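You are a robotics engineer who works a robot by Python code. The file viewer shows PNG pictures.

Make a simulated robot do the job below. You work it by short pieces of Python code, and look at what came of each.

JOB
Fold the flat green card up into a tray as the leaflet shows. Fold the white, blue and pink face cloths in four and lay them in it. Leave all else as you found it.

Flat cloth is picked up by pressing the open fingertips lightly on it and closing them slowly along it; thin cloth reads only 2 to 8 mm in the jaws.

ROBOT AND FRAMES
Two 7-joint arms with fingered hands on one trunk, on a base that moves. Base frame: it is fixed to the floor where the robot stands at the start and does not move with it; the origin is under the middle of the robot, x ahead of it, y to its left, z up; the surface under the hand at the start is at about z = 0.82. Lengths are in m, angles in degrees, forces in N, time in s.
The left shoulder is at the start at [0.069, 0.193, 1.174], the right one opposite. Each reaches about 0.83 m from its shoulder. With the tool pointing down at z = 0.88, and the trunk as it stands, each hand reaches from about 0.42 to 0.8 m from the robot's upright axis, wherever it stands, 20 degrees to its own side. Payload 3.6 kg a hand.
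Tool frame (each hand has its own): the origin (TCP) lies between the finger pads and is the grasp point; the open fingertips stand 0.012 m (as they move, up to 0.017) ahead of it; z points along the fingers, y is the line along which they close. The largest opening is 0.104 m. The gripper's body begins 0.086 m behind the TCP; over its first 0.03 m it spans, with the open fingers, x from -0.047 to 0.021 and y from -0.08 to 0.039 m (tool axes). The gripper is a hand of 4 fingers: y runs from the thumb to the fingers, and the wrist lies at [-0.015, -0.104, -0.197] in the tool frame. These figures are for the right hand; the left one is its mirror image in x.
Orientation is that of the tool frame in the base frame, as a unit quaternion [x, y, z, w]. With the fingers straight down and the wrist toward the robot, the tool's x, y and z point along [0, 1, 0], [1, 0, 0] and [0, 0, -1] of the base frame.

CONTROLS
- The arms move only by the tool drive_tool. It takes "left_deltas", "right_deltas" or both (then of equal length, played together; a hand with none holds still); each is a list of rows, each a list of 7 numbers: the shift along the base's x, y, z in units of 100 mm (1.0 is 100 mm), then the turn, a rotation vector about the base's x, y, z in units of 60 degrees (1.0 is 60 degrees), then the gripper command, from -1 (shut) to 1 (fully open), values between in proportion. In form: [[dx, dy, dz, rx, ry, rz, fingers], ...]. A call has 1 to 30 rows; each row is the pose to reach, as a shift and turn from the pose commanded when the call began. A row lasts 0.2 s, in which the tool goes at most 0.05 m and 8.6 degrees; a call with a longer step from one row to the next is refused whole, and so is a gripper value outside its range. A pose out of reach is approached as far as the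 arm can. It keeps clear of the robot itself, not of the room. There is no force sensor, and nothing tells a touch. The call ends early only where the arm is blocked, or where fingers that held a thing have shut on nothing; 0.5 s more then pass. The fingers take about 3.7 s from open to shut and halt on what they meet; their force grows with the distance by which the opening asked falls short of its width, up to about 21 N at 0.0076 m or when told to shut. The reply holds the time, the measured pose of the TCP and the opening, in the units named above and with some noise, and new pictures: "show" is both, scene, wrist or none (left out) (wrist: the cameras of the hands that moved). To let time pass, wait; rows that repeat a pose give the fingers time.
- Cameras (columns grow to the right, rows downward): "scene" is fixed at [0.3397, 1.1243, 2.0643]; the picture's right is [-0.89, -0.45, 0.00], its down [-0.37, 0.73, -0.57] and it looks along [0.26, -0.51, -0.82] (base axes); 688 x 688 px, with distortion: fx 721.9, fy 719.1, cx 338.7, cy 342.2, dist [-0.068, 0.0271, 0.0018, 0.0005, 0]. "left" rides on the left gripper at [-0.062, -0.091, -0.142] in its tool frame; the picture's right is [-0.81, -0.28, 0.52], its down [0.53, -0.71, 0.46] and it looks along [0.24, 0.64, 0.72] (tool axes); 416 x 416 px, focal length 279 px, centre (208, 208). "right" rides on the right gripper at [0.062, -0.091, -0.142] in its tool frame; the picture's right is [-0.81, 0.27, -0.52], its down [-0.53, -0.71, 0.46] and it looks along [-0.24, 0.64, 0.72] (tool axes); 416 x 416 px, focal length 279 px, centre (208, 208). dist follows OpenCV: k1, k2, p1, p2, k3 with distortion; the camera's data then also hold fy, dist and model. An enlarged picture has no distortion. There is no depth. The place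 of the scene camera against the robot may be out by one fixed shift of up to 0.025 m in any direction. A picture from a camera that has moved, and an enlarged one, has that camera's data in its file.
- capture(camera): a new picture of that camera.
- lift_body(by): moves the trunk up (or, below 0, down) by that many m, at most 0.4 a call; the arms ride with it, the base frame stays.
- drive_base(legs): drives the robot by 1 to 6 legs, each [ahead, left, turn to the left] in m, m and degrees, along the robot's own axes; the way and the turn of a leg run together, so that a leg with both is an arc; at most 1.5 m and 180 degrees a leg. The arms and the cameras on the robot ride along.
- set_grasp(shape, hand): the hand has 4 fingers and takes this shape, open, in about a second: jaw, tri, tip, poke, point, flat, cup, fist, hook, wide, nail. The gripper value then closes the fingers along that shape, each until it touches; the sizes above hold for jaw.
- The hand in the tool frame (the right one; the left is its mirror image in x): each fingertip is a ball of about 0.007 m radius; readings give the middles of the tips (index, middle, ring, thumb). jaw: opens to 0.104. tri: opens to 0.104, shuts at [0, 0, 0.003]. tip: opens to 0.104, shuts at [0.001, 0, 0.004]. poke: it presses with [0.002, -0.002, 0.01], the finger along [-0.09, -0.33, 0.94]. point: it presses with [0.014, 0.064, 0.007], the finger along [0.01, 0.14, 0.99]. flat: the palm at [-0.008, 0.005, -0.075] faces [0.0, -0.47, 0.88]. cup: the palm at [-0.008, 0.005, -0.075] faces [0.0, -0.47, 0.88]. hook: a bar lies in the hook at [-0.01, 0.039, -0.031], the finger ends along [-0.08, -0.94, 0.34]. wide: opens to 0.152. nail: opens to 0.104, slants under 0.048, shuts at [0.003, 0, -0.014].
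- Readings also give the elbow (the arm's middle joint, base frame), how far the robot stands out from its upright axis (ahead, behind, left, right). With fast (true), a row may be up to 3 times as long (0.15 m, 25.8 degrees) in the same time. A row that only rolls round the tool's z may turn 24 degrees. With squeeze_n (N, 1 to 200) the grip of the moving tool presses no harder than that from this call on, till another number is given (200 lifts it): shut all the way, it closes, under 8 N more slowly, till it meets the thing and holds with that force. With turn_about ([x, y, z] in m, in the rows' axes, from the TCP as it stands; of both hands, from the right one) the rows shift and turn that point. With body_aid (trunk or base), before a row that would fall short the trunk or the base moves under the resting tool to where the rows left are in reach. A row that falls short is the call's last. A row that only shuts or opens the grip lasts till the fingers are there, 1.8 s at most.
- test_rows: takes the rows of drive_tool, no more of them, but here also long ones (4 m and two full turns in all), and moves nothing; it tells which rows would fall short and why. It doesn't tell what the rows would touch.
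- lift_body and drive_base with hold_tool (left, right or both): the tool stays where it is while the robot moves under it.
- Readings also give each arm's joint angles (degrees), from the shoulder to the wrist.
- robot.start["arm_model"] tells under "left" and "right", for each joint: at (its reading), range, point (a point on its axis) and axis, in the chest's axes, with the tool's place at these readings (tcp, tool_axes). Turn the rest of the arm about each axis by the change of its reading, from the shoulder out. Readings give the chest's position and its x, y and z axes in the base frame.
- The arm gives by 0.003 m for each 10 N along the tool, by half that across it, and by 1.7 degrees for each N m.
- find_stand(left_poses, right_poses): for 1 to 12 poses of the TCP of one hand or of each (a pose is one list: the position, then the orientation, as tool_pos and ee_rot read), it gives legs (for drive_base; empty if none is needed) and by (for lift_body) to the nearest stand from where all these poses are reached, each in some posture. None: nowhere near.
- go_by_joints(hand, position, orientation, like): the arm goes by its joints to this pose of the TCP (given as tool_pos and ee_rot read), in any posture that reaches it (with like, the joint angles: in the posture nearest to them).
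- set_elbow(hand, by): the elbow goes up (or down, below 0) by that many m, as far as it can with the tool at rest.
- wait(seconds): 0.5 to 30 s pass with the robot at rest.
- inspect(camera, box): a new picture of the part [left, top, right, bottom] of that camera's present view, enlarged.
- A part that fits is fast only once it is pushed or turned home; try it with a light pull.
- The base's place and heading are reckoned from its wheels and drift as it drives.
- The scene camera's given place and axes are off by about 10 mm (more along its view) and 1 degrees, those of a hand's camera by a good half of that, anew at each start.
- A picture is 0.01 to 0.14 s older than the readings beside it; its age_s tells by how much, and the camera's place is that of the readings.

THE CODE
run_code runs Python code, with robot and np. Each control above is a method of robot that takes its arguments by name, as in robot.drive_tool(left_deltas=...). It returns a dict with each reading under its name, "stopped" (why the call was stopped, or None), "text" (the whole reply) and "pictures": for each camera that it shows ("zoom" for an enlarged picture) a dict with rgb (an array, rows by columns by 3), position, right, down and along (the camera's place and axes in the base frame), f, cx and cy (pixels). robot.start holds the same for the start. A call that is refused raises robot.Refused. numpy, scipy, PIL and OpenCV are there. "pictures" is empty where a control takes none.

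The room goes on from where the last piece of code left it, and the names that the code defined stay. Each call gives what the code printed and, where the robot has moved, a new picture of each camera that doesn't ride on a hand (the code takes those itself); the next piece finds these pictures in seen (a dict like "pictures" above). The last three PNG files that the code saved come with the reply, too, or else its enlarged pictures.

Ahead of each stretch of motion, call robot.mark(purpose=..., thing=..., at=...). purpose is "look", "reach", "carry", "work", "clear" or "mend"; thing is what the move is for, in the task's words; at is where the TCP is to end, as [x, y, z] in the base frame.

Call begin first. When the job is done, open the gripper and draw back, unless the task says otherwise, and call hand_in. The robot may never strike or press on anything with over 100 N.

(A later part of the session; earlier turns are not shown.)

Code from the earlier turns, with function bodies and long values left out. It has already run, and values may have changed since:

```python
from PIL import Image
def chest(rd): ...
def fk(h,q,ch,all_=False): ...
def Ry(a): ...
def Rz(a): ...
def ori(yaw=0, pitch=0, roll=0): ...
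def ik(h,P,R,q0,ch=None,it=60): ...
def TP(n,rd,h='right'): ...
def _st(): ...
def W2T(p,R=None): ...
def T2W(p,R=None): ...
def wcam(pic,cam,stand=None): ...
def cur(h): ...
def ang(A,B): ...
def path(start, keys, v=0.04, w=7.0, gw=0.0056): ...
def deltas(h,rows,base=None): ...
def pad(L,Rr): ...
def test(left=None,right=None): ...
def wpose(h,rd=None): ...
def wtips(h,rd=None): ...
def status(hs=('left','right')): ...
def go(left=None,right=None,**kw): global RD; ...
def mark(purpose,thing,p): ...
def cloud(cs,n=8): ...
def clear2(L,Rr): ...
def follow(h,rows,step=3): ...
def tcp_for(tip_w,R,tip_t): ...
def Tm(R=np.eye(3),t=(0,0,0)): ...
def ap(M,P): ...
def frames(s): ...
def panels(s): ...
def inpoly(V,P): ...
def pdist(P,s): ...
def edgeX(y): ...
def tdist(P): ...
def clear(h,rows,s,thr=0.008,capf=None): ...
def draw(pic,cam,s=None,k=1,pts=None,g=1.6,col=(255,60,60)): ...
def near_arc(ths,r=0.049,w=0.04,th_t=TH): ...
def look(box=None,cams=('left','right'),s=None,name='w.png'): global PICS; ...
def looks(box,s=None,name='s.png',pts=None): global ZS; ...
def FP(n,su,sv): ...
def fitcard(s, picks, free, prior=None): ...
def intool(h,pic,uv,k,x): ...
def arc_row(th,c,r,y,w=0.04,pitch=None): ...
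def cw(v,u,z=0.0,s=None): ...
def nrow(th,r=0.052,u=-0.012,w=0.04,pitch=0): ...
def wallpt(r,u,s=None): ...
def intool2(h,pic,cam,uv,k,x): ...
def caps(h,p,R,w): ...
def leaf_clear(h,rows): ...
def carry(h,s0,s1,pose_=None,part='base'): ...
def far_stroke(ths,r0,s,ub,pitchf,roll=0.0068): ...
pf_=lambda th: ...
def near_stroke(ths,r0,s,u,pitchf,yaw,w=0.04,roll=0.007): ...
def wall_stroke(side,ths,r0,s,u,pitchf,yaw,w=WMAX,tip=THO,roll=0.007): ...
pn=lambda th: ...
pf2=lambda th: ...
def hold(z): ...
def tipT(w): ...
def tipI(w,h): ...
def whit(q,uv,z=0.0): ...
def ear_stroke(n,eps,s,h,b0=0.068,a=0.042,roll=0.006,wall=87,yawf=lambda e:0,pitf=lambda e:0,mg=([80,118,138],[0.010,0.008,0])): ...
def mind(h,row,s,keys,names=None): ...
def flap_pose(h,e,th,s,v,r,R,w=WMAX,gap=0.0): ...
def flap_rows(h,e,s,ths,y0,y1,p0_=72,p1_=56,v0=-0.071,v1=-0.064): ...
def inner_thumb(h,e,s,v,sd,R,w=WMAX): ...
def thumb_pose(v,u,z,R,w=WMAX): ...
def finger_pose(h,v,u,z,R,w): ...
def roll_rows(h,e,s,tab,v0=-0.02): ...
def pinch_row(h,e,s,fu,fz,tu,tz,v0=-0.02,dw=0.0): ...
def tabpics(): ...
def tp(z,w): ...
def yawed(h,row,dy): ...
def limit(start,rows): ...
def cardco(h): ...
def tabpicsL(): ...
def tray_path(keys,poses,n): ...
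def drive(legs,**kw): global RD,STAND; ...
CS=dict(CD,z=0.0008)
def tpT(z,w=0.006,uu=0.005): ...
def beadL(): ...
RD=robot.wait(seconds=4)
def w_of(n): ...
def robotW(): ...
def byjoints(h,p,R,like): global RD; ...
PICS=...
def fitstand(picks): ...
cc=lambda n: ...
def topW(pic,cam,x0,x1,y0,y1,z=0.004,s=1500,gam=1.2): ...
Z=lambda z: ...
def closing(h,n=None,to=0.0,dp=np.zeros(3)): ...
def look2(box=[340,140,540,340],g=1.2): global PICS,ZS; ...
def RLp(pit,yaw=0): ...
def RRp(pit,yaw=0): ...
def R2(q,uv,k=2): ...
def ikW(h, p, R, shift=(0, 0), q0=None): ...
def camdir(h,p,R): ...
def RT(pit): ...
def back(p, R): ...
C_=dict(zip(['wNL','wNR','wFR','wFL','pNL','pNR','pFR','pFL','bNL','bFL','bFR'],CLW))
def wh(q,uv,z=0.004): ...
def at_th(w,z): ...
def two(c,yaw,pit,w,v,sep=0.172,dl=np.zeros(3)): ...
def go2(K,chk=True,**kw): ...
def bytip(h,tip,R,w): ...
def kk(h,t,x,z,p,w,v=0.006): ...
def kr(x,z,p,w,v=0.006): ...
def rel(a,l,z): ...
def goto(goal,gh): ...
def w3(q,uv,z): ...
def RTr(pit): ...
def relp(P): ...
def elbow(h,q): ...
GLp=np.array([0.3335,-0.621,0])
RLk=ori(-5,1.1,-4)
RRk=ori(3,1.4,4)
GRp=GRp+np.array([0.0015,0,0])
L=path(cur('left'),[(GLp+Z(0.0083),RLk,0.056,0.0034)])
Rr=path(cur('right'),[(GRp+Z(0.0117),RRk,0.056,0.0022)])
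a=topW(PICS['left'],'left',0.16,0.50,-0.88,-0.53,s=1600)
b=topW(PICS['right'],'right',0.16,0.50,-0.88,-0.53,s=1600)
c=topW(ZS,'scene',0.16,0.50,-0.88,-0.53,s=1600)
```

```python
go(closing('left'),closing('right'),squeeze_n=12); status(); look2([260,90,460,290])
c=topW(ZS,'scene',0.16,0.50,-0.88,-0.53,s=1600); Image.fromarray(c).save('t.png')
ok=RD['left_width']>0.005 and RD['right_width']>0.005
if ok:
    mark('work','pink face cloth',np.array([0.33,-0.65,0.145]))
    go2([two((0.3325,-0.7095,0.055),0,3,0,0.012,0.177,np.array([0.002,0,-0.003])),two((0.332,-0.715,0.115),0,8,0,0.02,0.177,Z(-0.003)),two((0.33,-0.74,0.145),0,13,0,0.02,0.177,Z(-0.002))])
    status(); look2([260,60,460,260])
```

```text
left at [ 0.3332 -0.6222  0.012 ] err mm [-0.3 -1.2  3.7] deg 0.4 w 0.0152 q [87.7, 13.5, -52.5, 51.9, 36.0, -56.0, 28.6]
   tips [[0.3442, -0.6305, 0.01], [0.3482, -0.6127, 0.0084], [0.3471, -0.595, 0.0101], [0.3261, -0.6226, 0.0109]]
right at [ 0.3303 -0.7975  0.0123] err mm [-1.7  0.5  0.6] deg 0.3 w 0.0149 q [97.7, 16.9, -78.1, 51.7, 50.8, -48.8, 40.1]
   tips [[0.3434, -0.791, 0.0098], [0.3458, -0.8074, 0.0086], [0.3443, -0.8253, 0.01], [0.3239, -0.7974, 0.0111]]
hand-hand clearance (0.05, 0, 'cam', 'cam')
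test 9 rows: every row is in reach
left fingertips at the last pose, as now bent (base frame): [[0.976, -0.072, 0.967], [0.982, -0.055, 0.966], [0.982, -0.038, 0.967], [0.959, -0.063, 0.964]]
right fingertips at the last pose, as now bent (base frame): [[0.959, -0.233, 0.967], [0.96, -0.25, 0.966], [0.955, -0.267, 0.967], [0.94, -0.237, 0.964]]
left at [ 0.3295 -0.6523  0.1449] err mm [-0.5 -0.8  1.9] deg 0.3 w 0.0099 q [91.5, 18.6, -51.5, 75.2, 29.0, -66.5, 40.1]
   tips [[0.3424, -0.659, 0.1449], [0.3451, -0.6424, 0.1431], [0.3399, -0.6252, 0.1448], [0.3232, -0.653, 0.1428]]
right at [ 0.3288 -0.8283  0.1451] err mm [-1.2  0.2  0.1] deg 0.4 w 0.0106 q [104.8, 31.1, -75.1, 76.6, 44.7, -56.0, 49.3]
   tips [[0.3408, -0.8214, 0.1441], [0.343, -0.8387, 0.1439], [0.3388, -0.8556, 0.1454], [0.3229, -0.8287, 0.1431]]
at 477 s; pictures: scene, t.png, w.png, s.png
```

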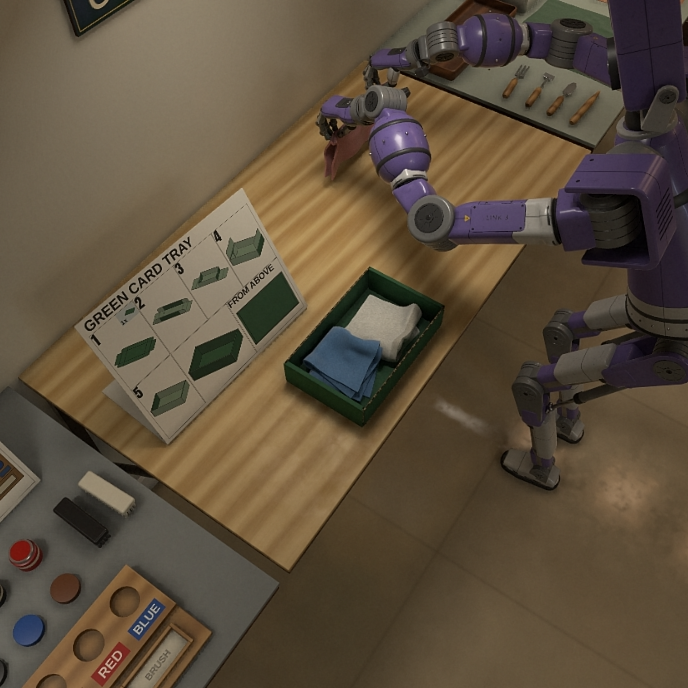

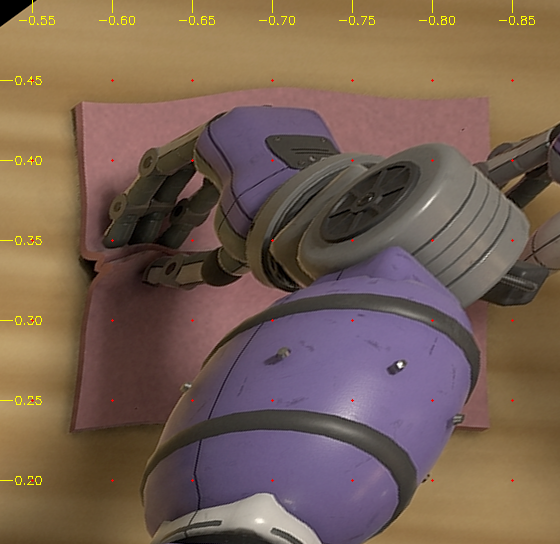

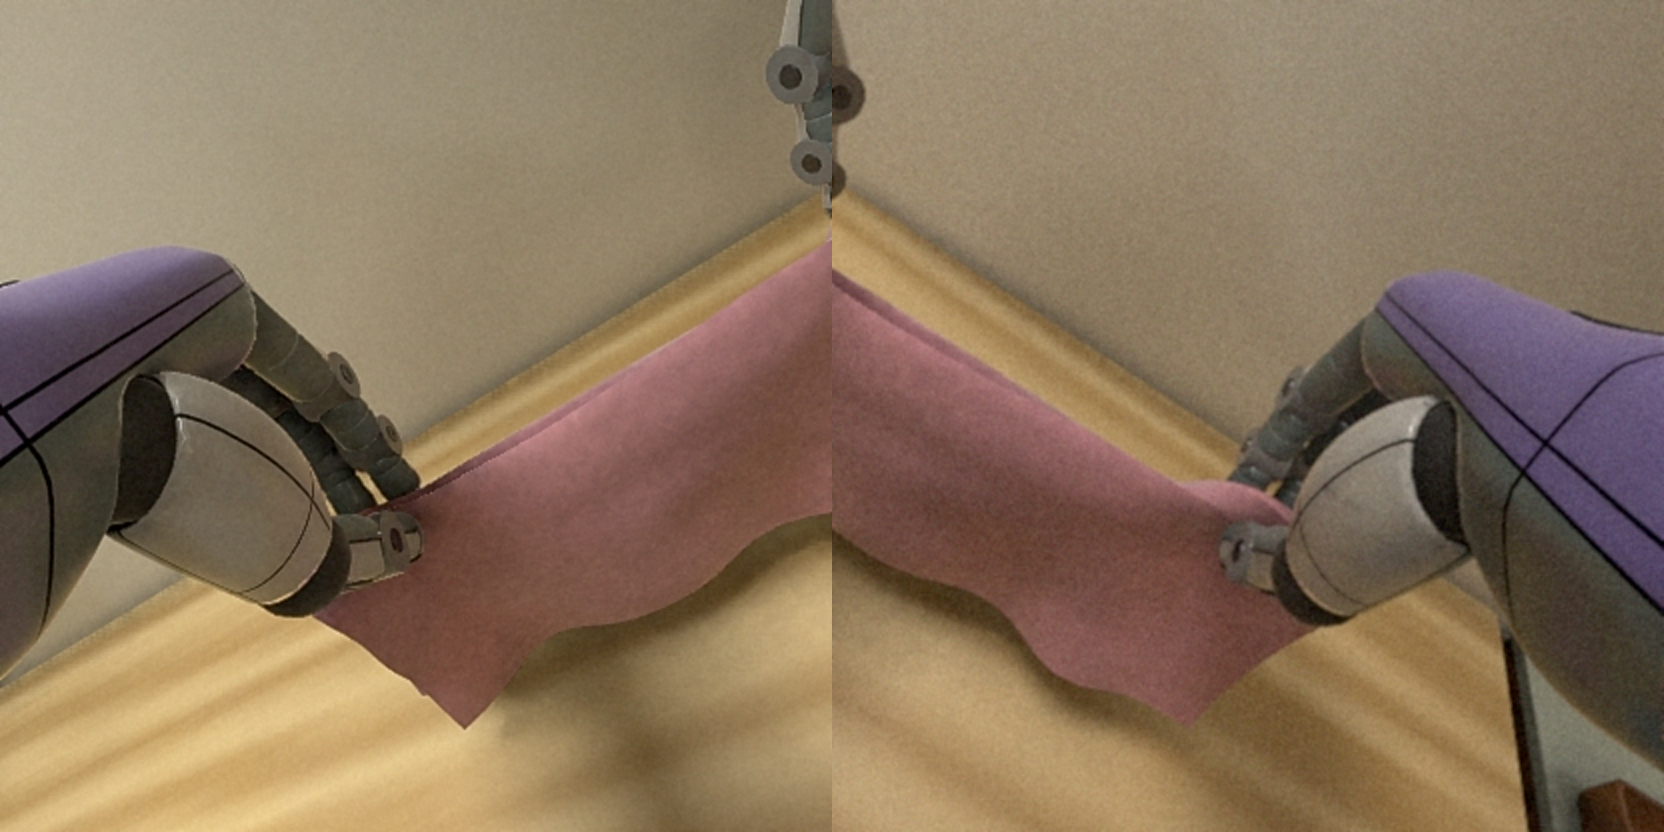

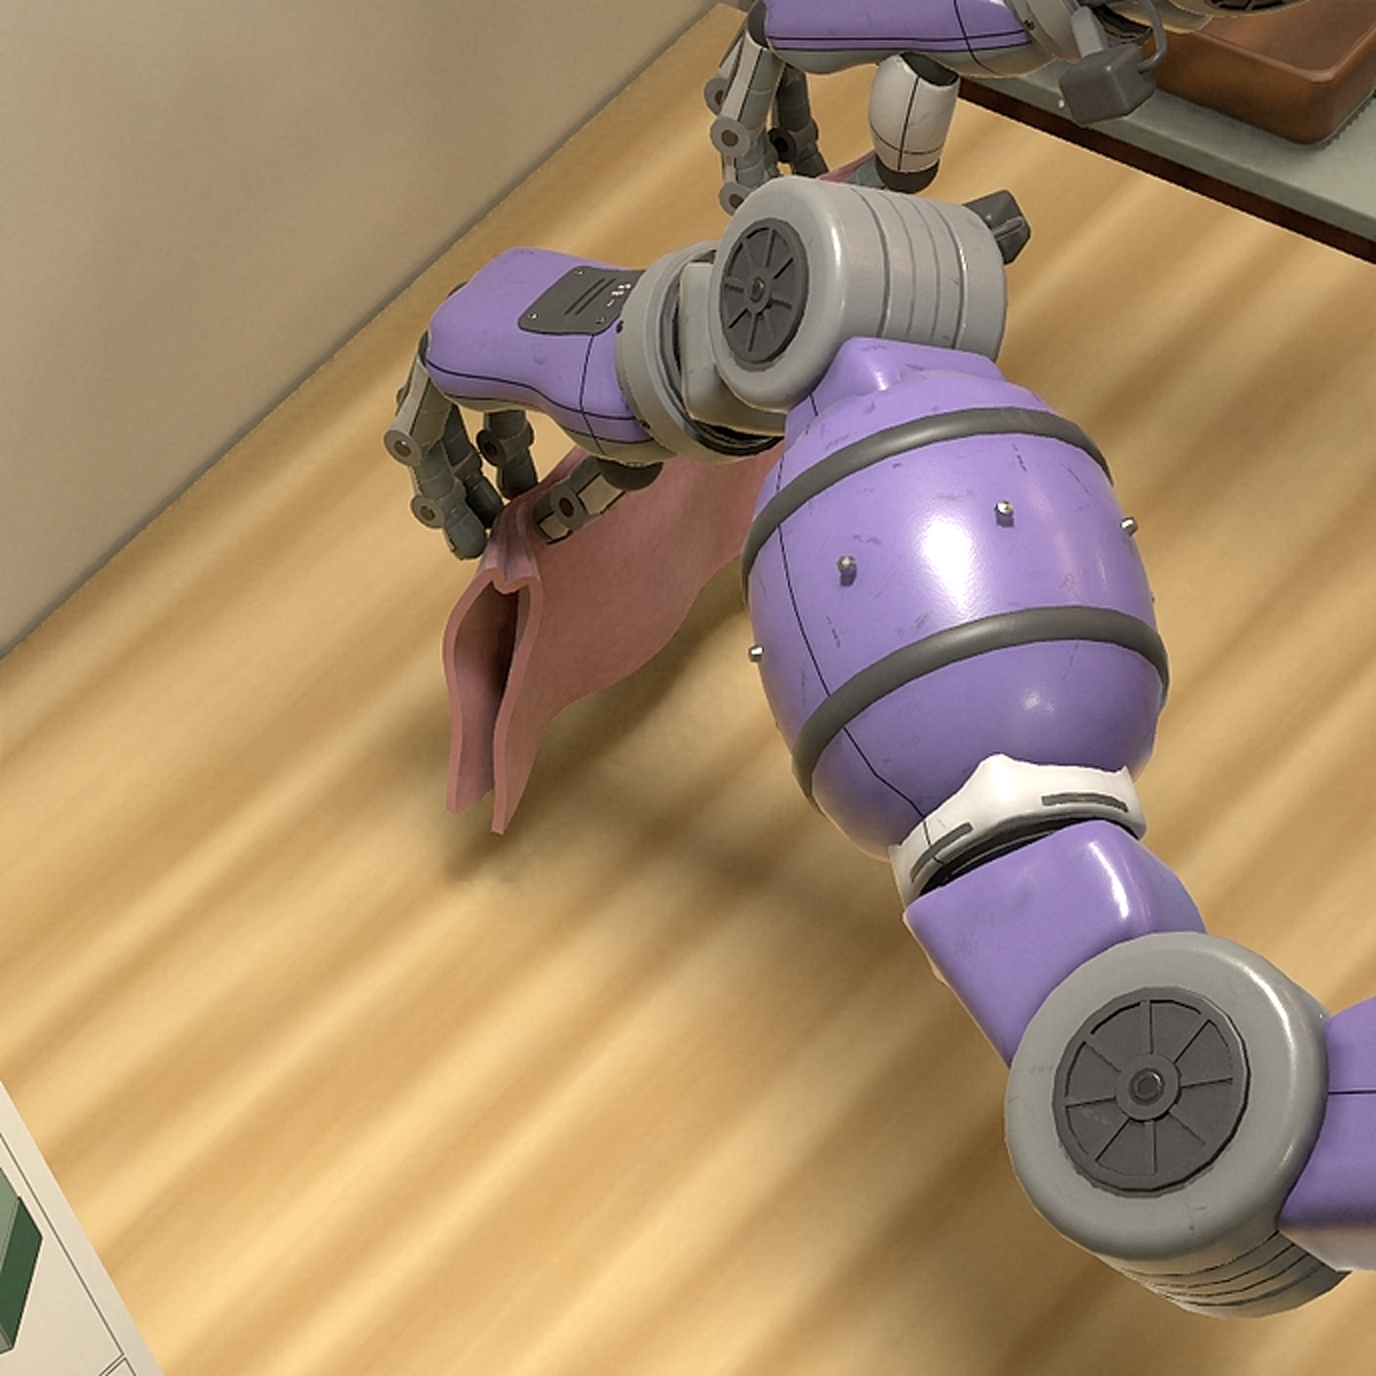

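```python
def armclear(h,rows,rad=0.068,step=2):
    q=np.array(RD[h+'_joint angles']); ch=chest(RD); best=(9,)
    for i,(p,R,w) in enumerate(rows):
        q,e,m=ik(h,*W2T(p,R),q,ch,it=14)
        if i%step and i<len(rows)-1: continue
        pts=[T2W(x,np.eye(3))[0] for x in fk(h,q,ch,True)[2]]
        S=np.vstack([np.linspace(pts[1],pts[3],12),np.linspace(pts[3],pts[5],12)])
        U=(S-[CS['x'],CS['y'],0])@Rz(CS['yaw']); d=np.linalg.norm(np.maximum(np.abs(U-[0,0,0.033])-[0.094,0.15,0.033],0),axis=1)-rad
        if d.min()<best[0]: best=(round(float(d.min()),3),i,S[d.argmin()].round(3).tolist(),pts[3].round(3).tolist(),round(e,4))
    print(h,'arm-tray clearance',best)
for pit,yc in((30,-0.745),(22,-0.745),(22,-0.77)):
    keys=[(0.295,0.128,15),(0.27,0.112,0.63*pit),(0.237,0.093,0.77*pit),(0.197,0.06,0.9*pit),(0.167,0.029,pit),(0.15,0.021,pit)]
    K=[two((x,yc,z),0,p,0,0.018,0.177) for x,z,p in keys]
    armclear('left',path(cur('left'),[k[0] for k in K]))
    print('  cross',ikW('left',(0.19,yc-0.01,0.0145),ori(-90,0,-4),(0,0),[86,28,-63,77,89,-69,-53]),ikW('left',(0.19,yc-0.01,0.2),ori(-90,0,-4),(0,0),[86,28,-63,77,89,-69,-53]))
```

```text
left arm-tray clearance (0.006, 10, [-0.126, -0.409, 0.131], [-0.153, -0.365, 0.125], np.float64(0.0))
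  cross (array([ 92.,   8., -63.,  50.,  89., -71., -57.]), np.float64(0.0), 31) (array([111.,  12., -65.,  59., 100., -82., -43.]), np.float64(0.0), 33)
left arm-tray clearance (0.011, 12, [-0.126, -0.404, 0.138], [-0.15, -0.358, 0.133], np.float64(0.0))
  cross (array([ 92.,   8., -63.,  50.,  89., -71., -57.]), np.float64(0.0), 31) (array([111.,  12., -65.,  59., 100., -82., -43.]), np.float64(0.0), 33)
left arm-tray clearance (0.006, 12, [-0.127, -0.401, 0.132], [-0.138, -0.377, 0.129], np.float64(0.0))
  cross (array([ 93.,   4., -64.,  46.,  89., -70., -57.]), np.float64(0.0), 27) (array([112.,   8., -65.,  55.,  99., -81., -43.]), np.float64(0.0), 31)
at 477 s; pictures: none, as the robot has not moved
```

```python
mark('carry','pink face cloth',np.array([0.085,-0.54,0.14]))
goto((-0.538,-0.535),0.0); status(); look2([300,130,560,390])
keys=[(0.095,0.135,15),(0.075,0.114,19),(0.042,0.095,23),(0.002,0.06,27),(-0.028,0.029,30),(-0.045,0.021,30)]
K=[two((x-0.002,-0.625,z),0,p,0,0.018,0.177) for x,z,p in keys]
L=path(cur('left'),[k[0] for k in K]); armclear('left',L); clear('left',L,CS,0.08); follow('left',L,4); follow('right',path(cur('right'),[k[1] for k in K]),4)
print('cross',ikW('left',(-0.008,-0.635,0.0145),ori(-90,0,-4),(0,0),[86,28,-63,77,89,-69,-53]))
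```

```text
stopped: None pose [ 0.2467 -0.0375 -7.1   ] -> [ 0.1146  0.1527 -6.4   ]
[]
(array([-0.53991045, -0.53075783]), np.float64(-0.1181230117173351))
left at [ 0.1756 -0.4732  0.1451] err mm [-0.5 -0.8  1.9] deg 0.5 w 0.0099 q [91.5, 18.5, -51.5, 75.2, 29.0, -66.5, 40.0]
   tips [[0.1872, -0.4816, 0.144], [0.1911, -0.4633, 0.1433], [0.1857, -0.4461, 0.145], [0.1693, -0.4741, 0.143]]
right at [ 0.1769 -0.6497  0.1451] err mm [-1.2  0.2  0.1] deg 0.4 w 0.0106 q [104.7, 31.1, -75.1, 76.5, 44.7, -55.9, 49.2]
   tips [[0.1889, -0.6427, 0.1441], [0.1913, -0.66, 0.144], [0.1872, -0.677, 0.1454], [0.171, -0.6502, 0.143]]
left arm-tray clearance (0.087, 12, [-0.211, -0.418, 0.166], [-0.277, -0.221, 0.133], np.float64(0.0))
left near: {'table': (0.0072, 15, 'th2')}
   0 [ 91.  19. -53.  78.  28. -68.  43.] 0.0 42
   4 [ 90.  20. -61.  93.  23. -75.  57.] 0.0 40
   8 [ 82.  26. -68. 109.   8. -76.  69.] 0.0 35
   12 [ 67.  27. -68. 117. -12. -76.  72.] 0.0 27
   15 [ 54.  27. -66. 120. -25. -73.  70.] 0.0 24
   0 [103.  34. -73.  80.  43. -56.  50.] 0.0 57
   4 [ 95.  47. -68.  98.  40. -59.  53.] 0.0 46
   8 [ 82.  55. -65. 114.  22. -56.  65.] 0.0 30
   12 [ 65.  59. -61. 123.   1. -55.  76.] 0.0 21
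   16 [ 47.  60. -56. 127. -19. -53.  84.] 0.0 17
cross (array([ 91.,   7., -68.,  62.,  86., -67., -45.]), np.float64(0.0), 30)
at 481 s; pictures: scene, w.png, s.png
```

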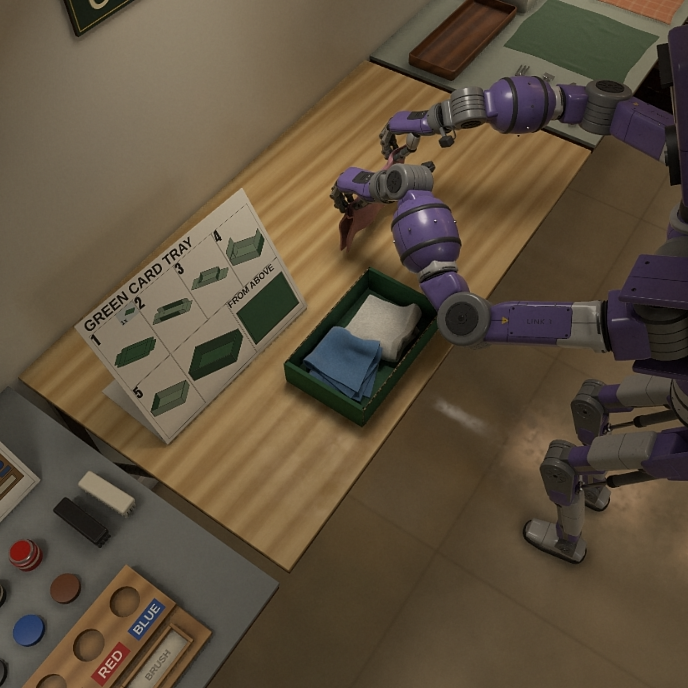

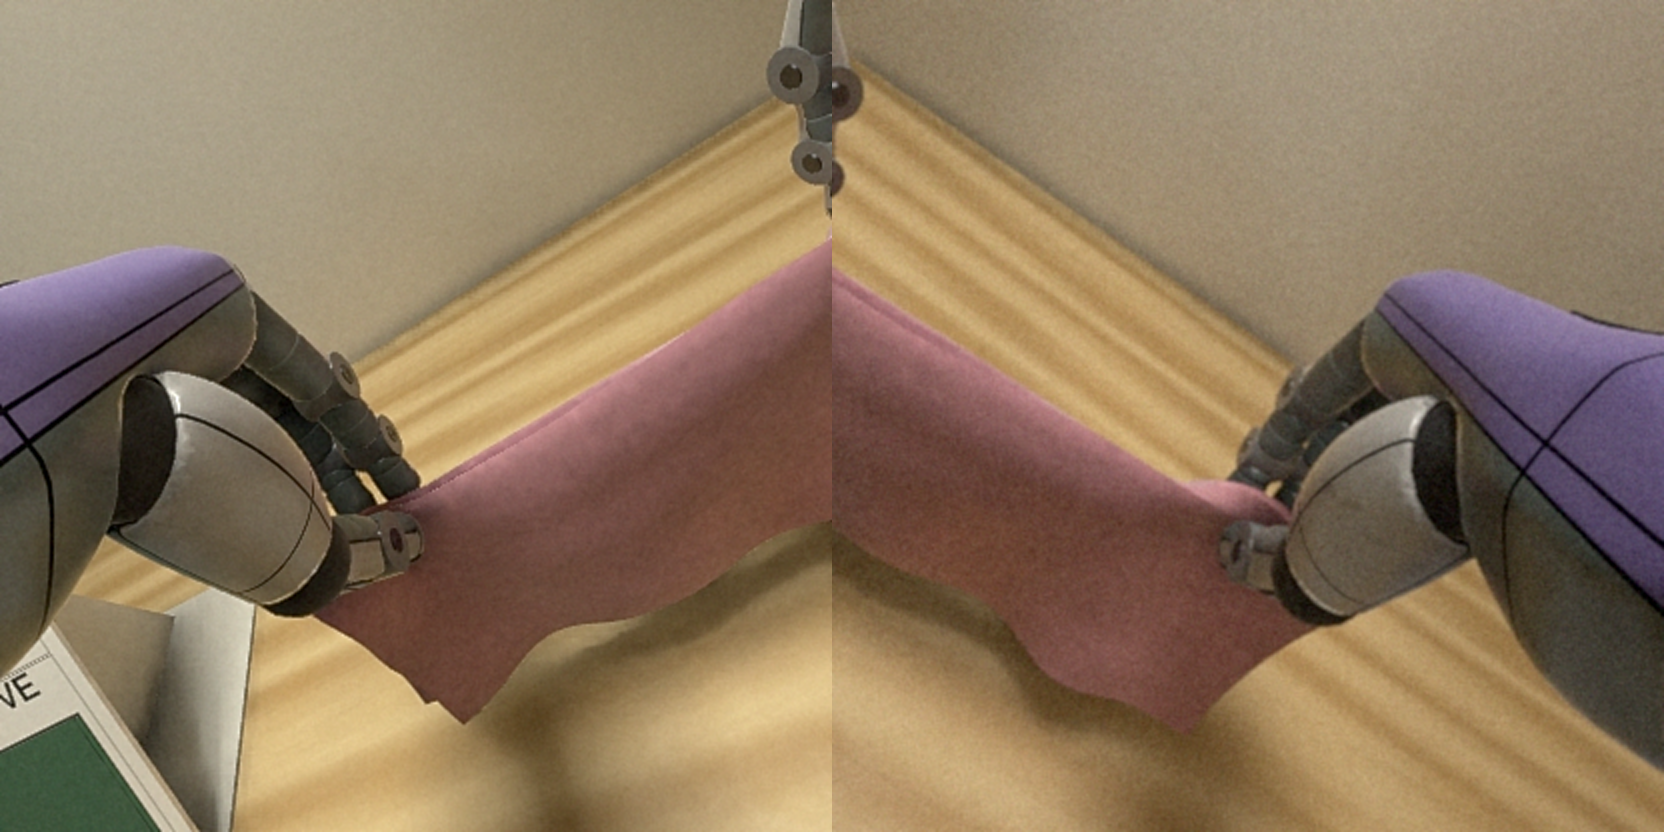

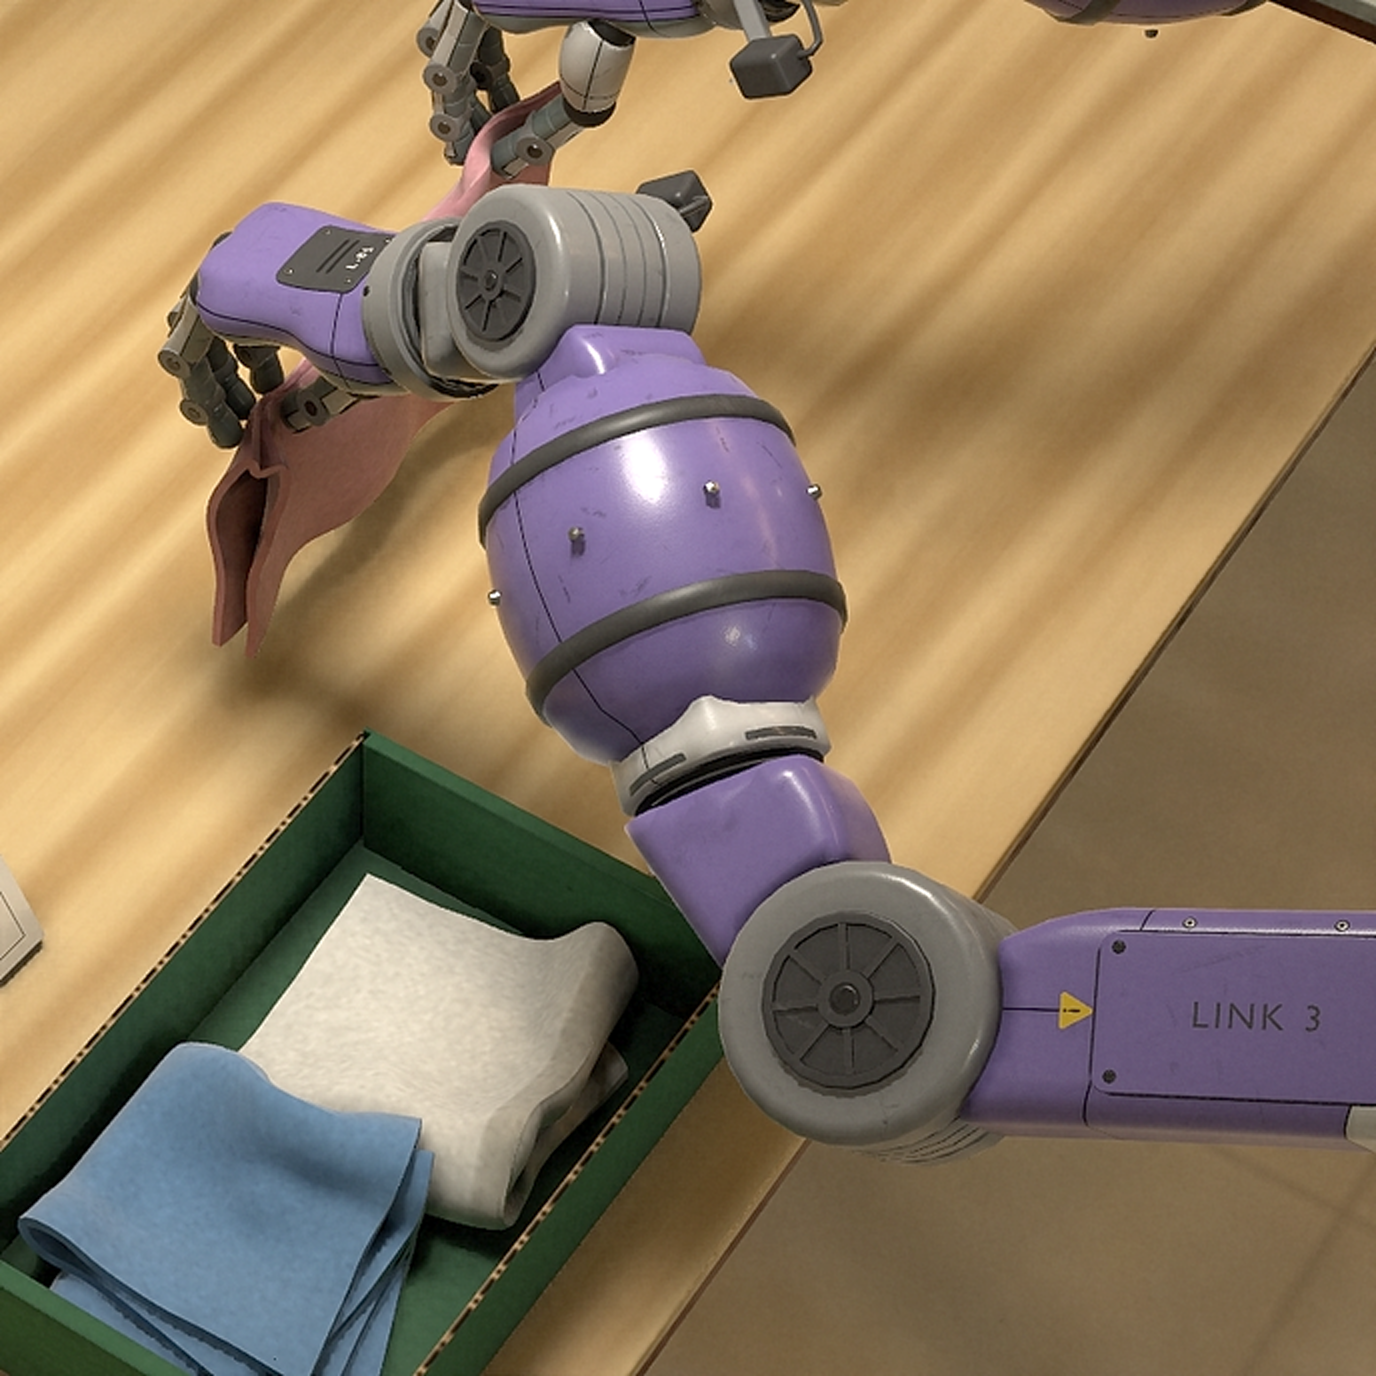

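```python
keys=[(0.115,-0.605,0.14,15),(0.078,-0.615,0.114,19),(0.044,-0.615,0.095,23),(0.004,-0.615,0.06,28),(-0.026,-0.615,0.030,32),(-0.045,-0.615,0.022,33)]
mark('work','pink face cloth',np.array([-0.045,-0.527,0.022]))
go2([two((x,y,z),0,p,0,0.018,0.177) for x,y,z,p in keys])
status(); look2([340,150,560,370])
```

```text
hand-hand clearance (0.054, 1, 'cam', 'cam')
test 16 rows: every row is in reach
left fingertips at the last pose, as now bent (base frame): [[0.617, 0.094, 0.849], [0.623, 0.11, 0.849], [0.62, 0.128, 0.848], [0.602, 0.102, 0.841]]
right fingertips at the last pose, as now bent (base frame): [[0.599, -0.066, 0.847], [0.599, -0.084, 0.847], [0.592, -0.1, 0.846], [0.582, -0.072, 0.84]]
left at [-0.0455 -0.5273  0.0237] err mm [-0.5 -0.8  1.7] deg 0.5 w 0.0099 q [54.7, 29.9, -68.2, 120.3, -28.2, -71.0, 74.8]
   tips [[-0.0335, -0.5339, 0.0277], [-0.0301, -0.5176, 0.027], [-0.0354, -0.5003, 0.0263], [-0.0499, -0.5291, 0.0207]]
right at [-0.0463 -0.7033  0.0226] err mm [-1.3  0.2  0.6] deg 0.4 w 0.0106 q [63.5, 62.0, -77.4, 127.1, -25.9, -58.3, 96.9]
   tips [[-0.0338, -0.697, 0.0264], [-0.0324, -0.7137, 0.0261], [-0.0368, -0.7307, 0.0256], [-0.0501, -0.7027, 0.0191]]
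at 484 s; pictures: scene, w.png, s.png
```

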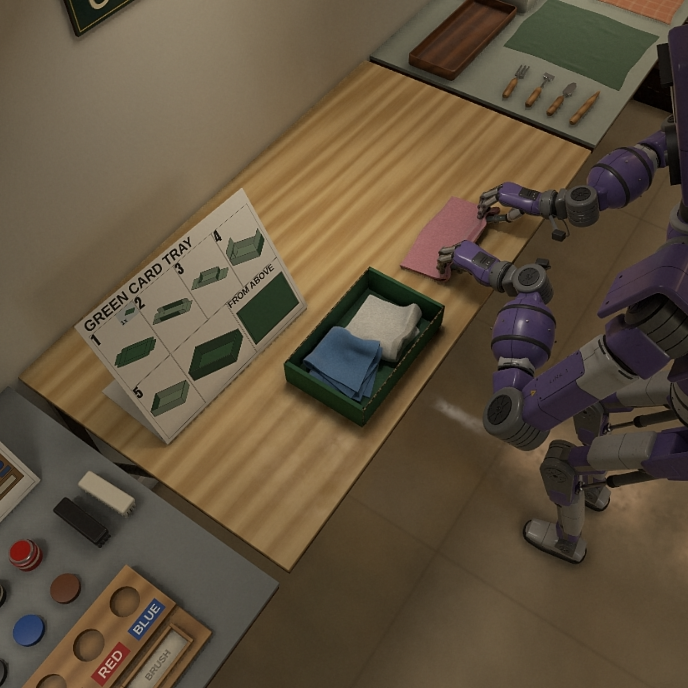

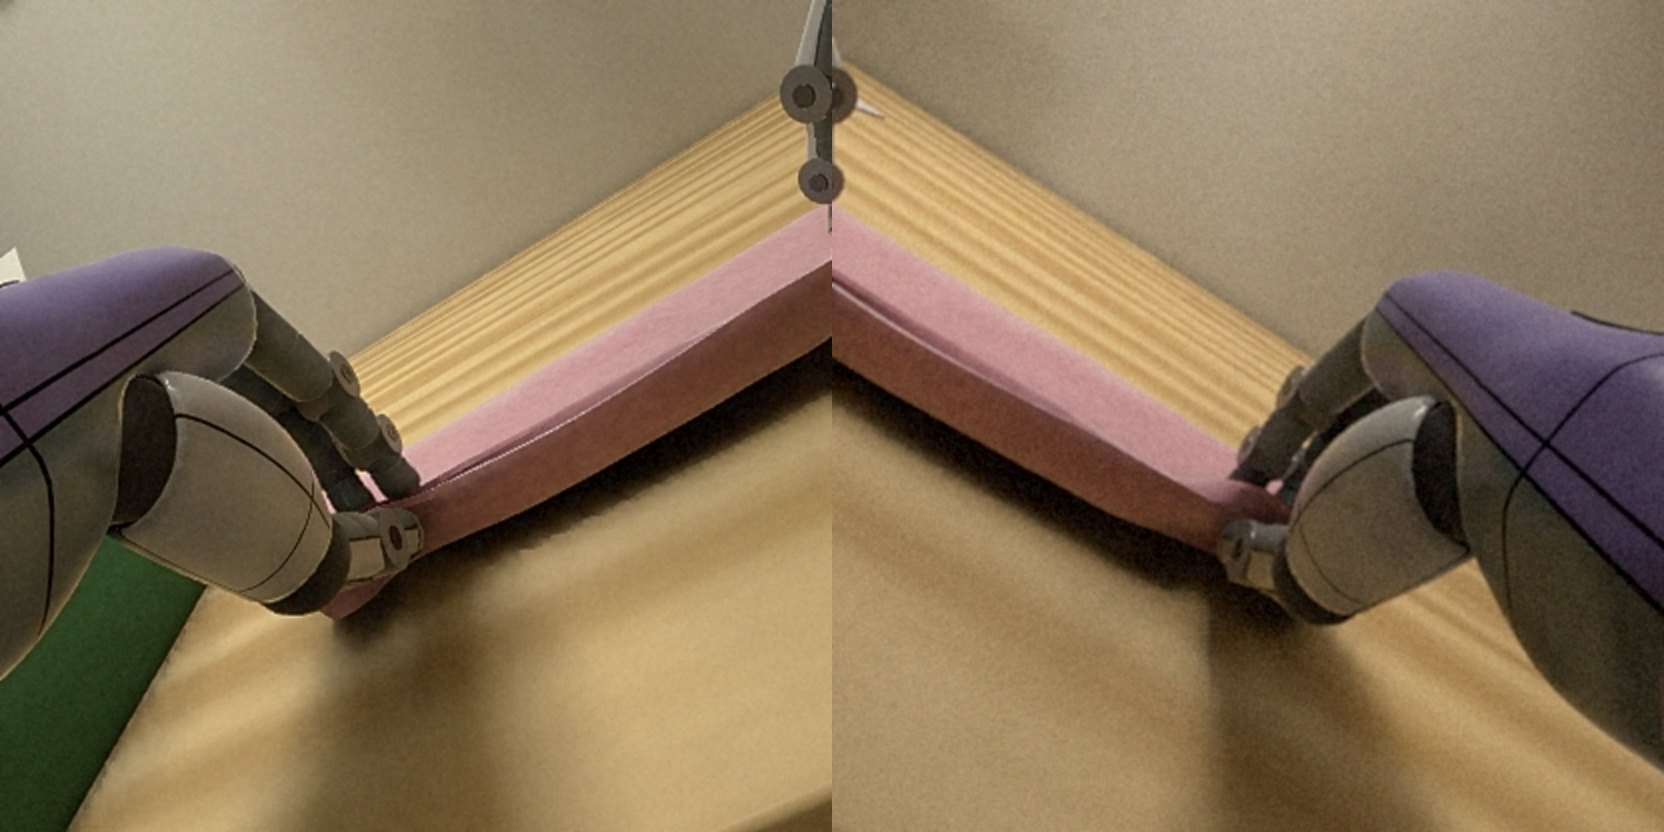

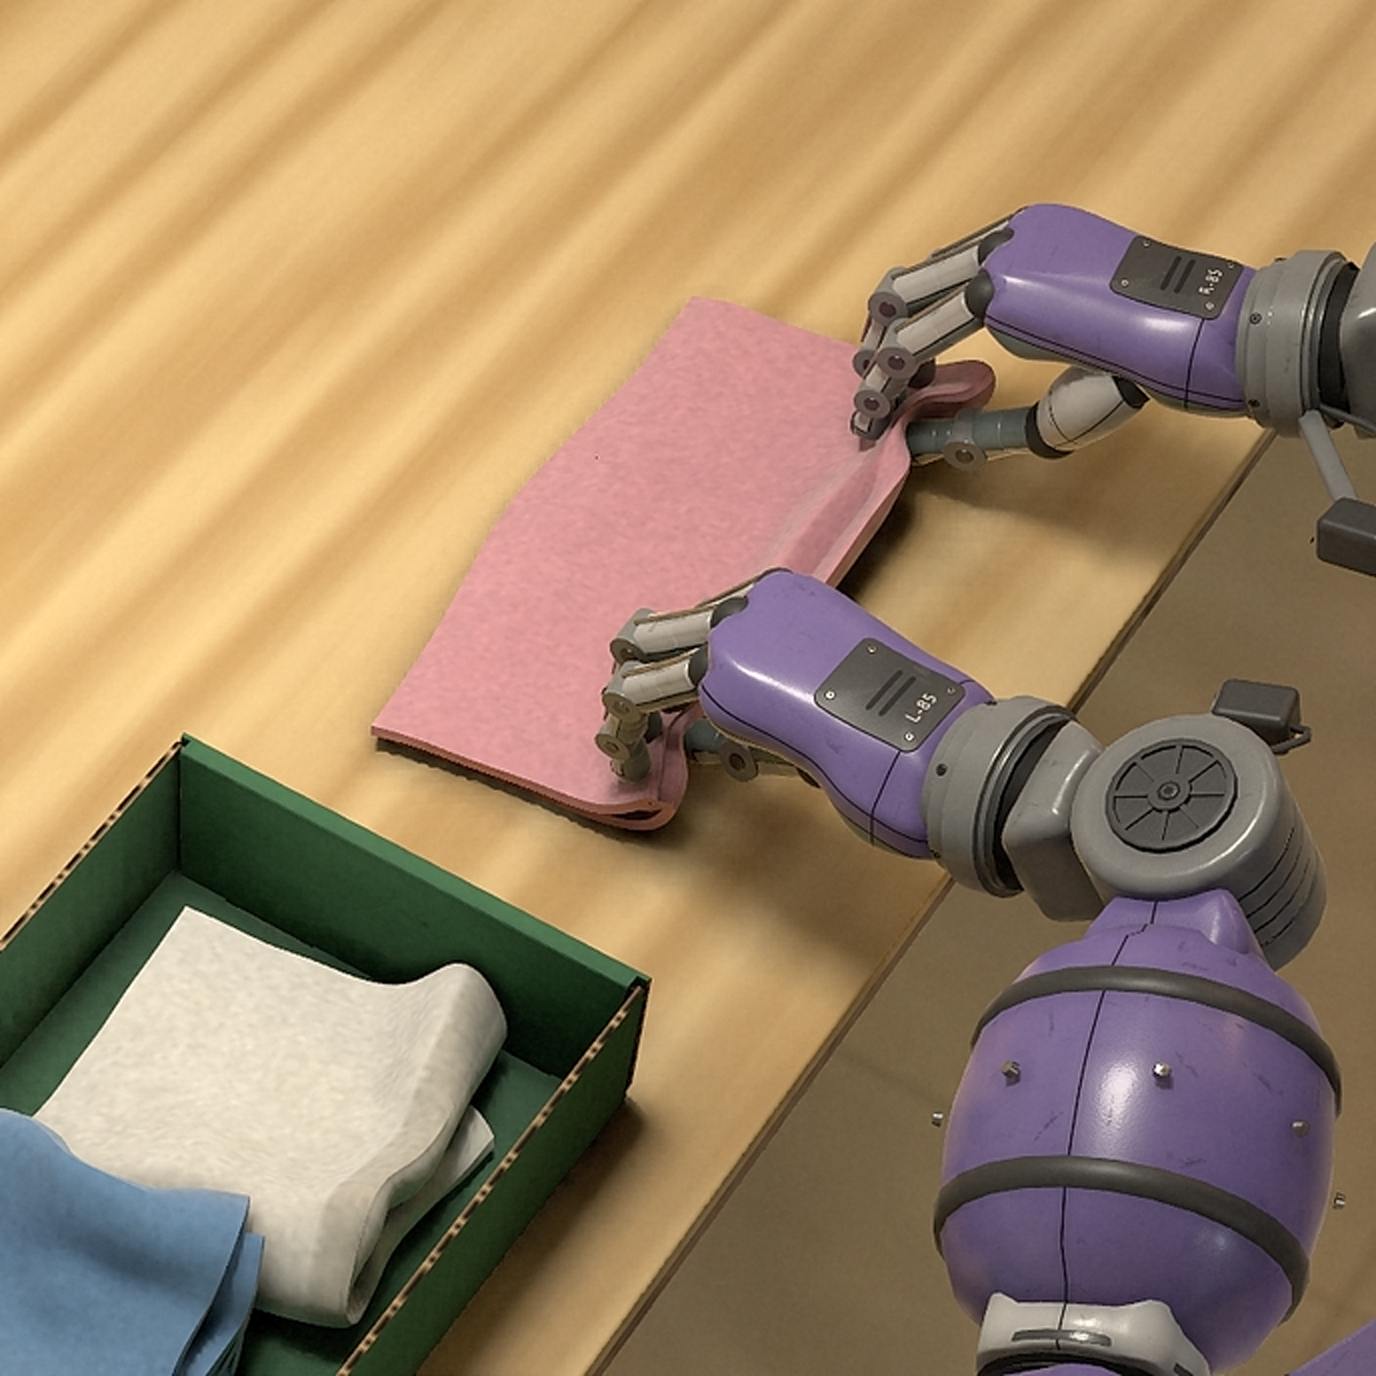

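```python
keys=[(-0.051,0.030,26,0.034),(-0.052,0.045,20,0.05),(-0.04,0.085,10,0.058)]
mark('clear','pink face cloth',np.array([-0.04,-0.527,0.085]))
go2([two((x,-0.615,z),0,p,w,0.025,0.177) for x,z,p,w in keys],chk=False); status(); look2([380,170,520,310])
a=topW(PICS['left'],'left',-0.12,0.12,-0.79,-0.44,z=0.01,s=1600); b=topW(PICS['right'],'right',-0.12,0.12,-0.79,-0.44,z=0.01,s=1600); c=topW(ZS,'scene',-0.12,0.12,-0.79,-0.44,z=0.01,s=1600)
Image.fromarray(np.hstack([a,b,c])).save('t.png')
```

```text
left at [-0.0403 -0.5275  0.0866] err mm [-0.3 -1.   1.6] deg 0.5 w 0.0578 q [69.6, 23.9, -56.4, 122.4, 12.1, -93.1, 60.0]
   tips [[-0.0051, -0.5374, 0.0897], [-0.0026, -0.5204, 0.0877], [-0.0022, -0.5025, 0.0907], [-0.0761, -0.5241, 0.0777]]
right at [-0.0412 -0.702   0.0848] err mm [-1.2  1.5 -0.2] deg 0.7 w 0.0568 q [85.5, 61.6, -72.5, 129.6, 29.4, -68.3, 71.4]
   tips [[-0.0054, -0.6935, 0.0879], [-0.0045, -0.7108, 0.0865], [-0.004, -0.7291, 0.0893], [-0.0768, -0.7049, 0.0755]]
at 488 s; pictures: scene, w.png, s.png, t.png
```

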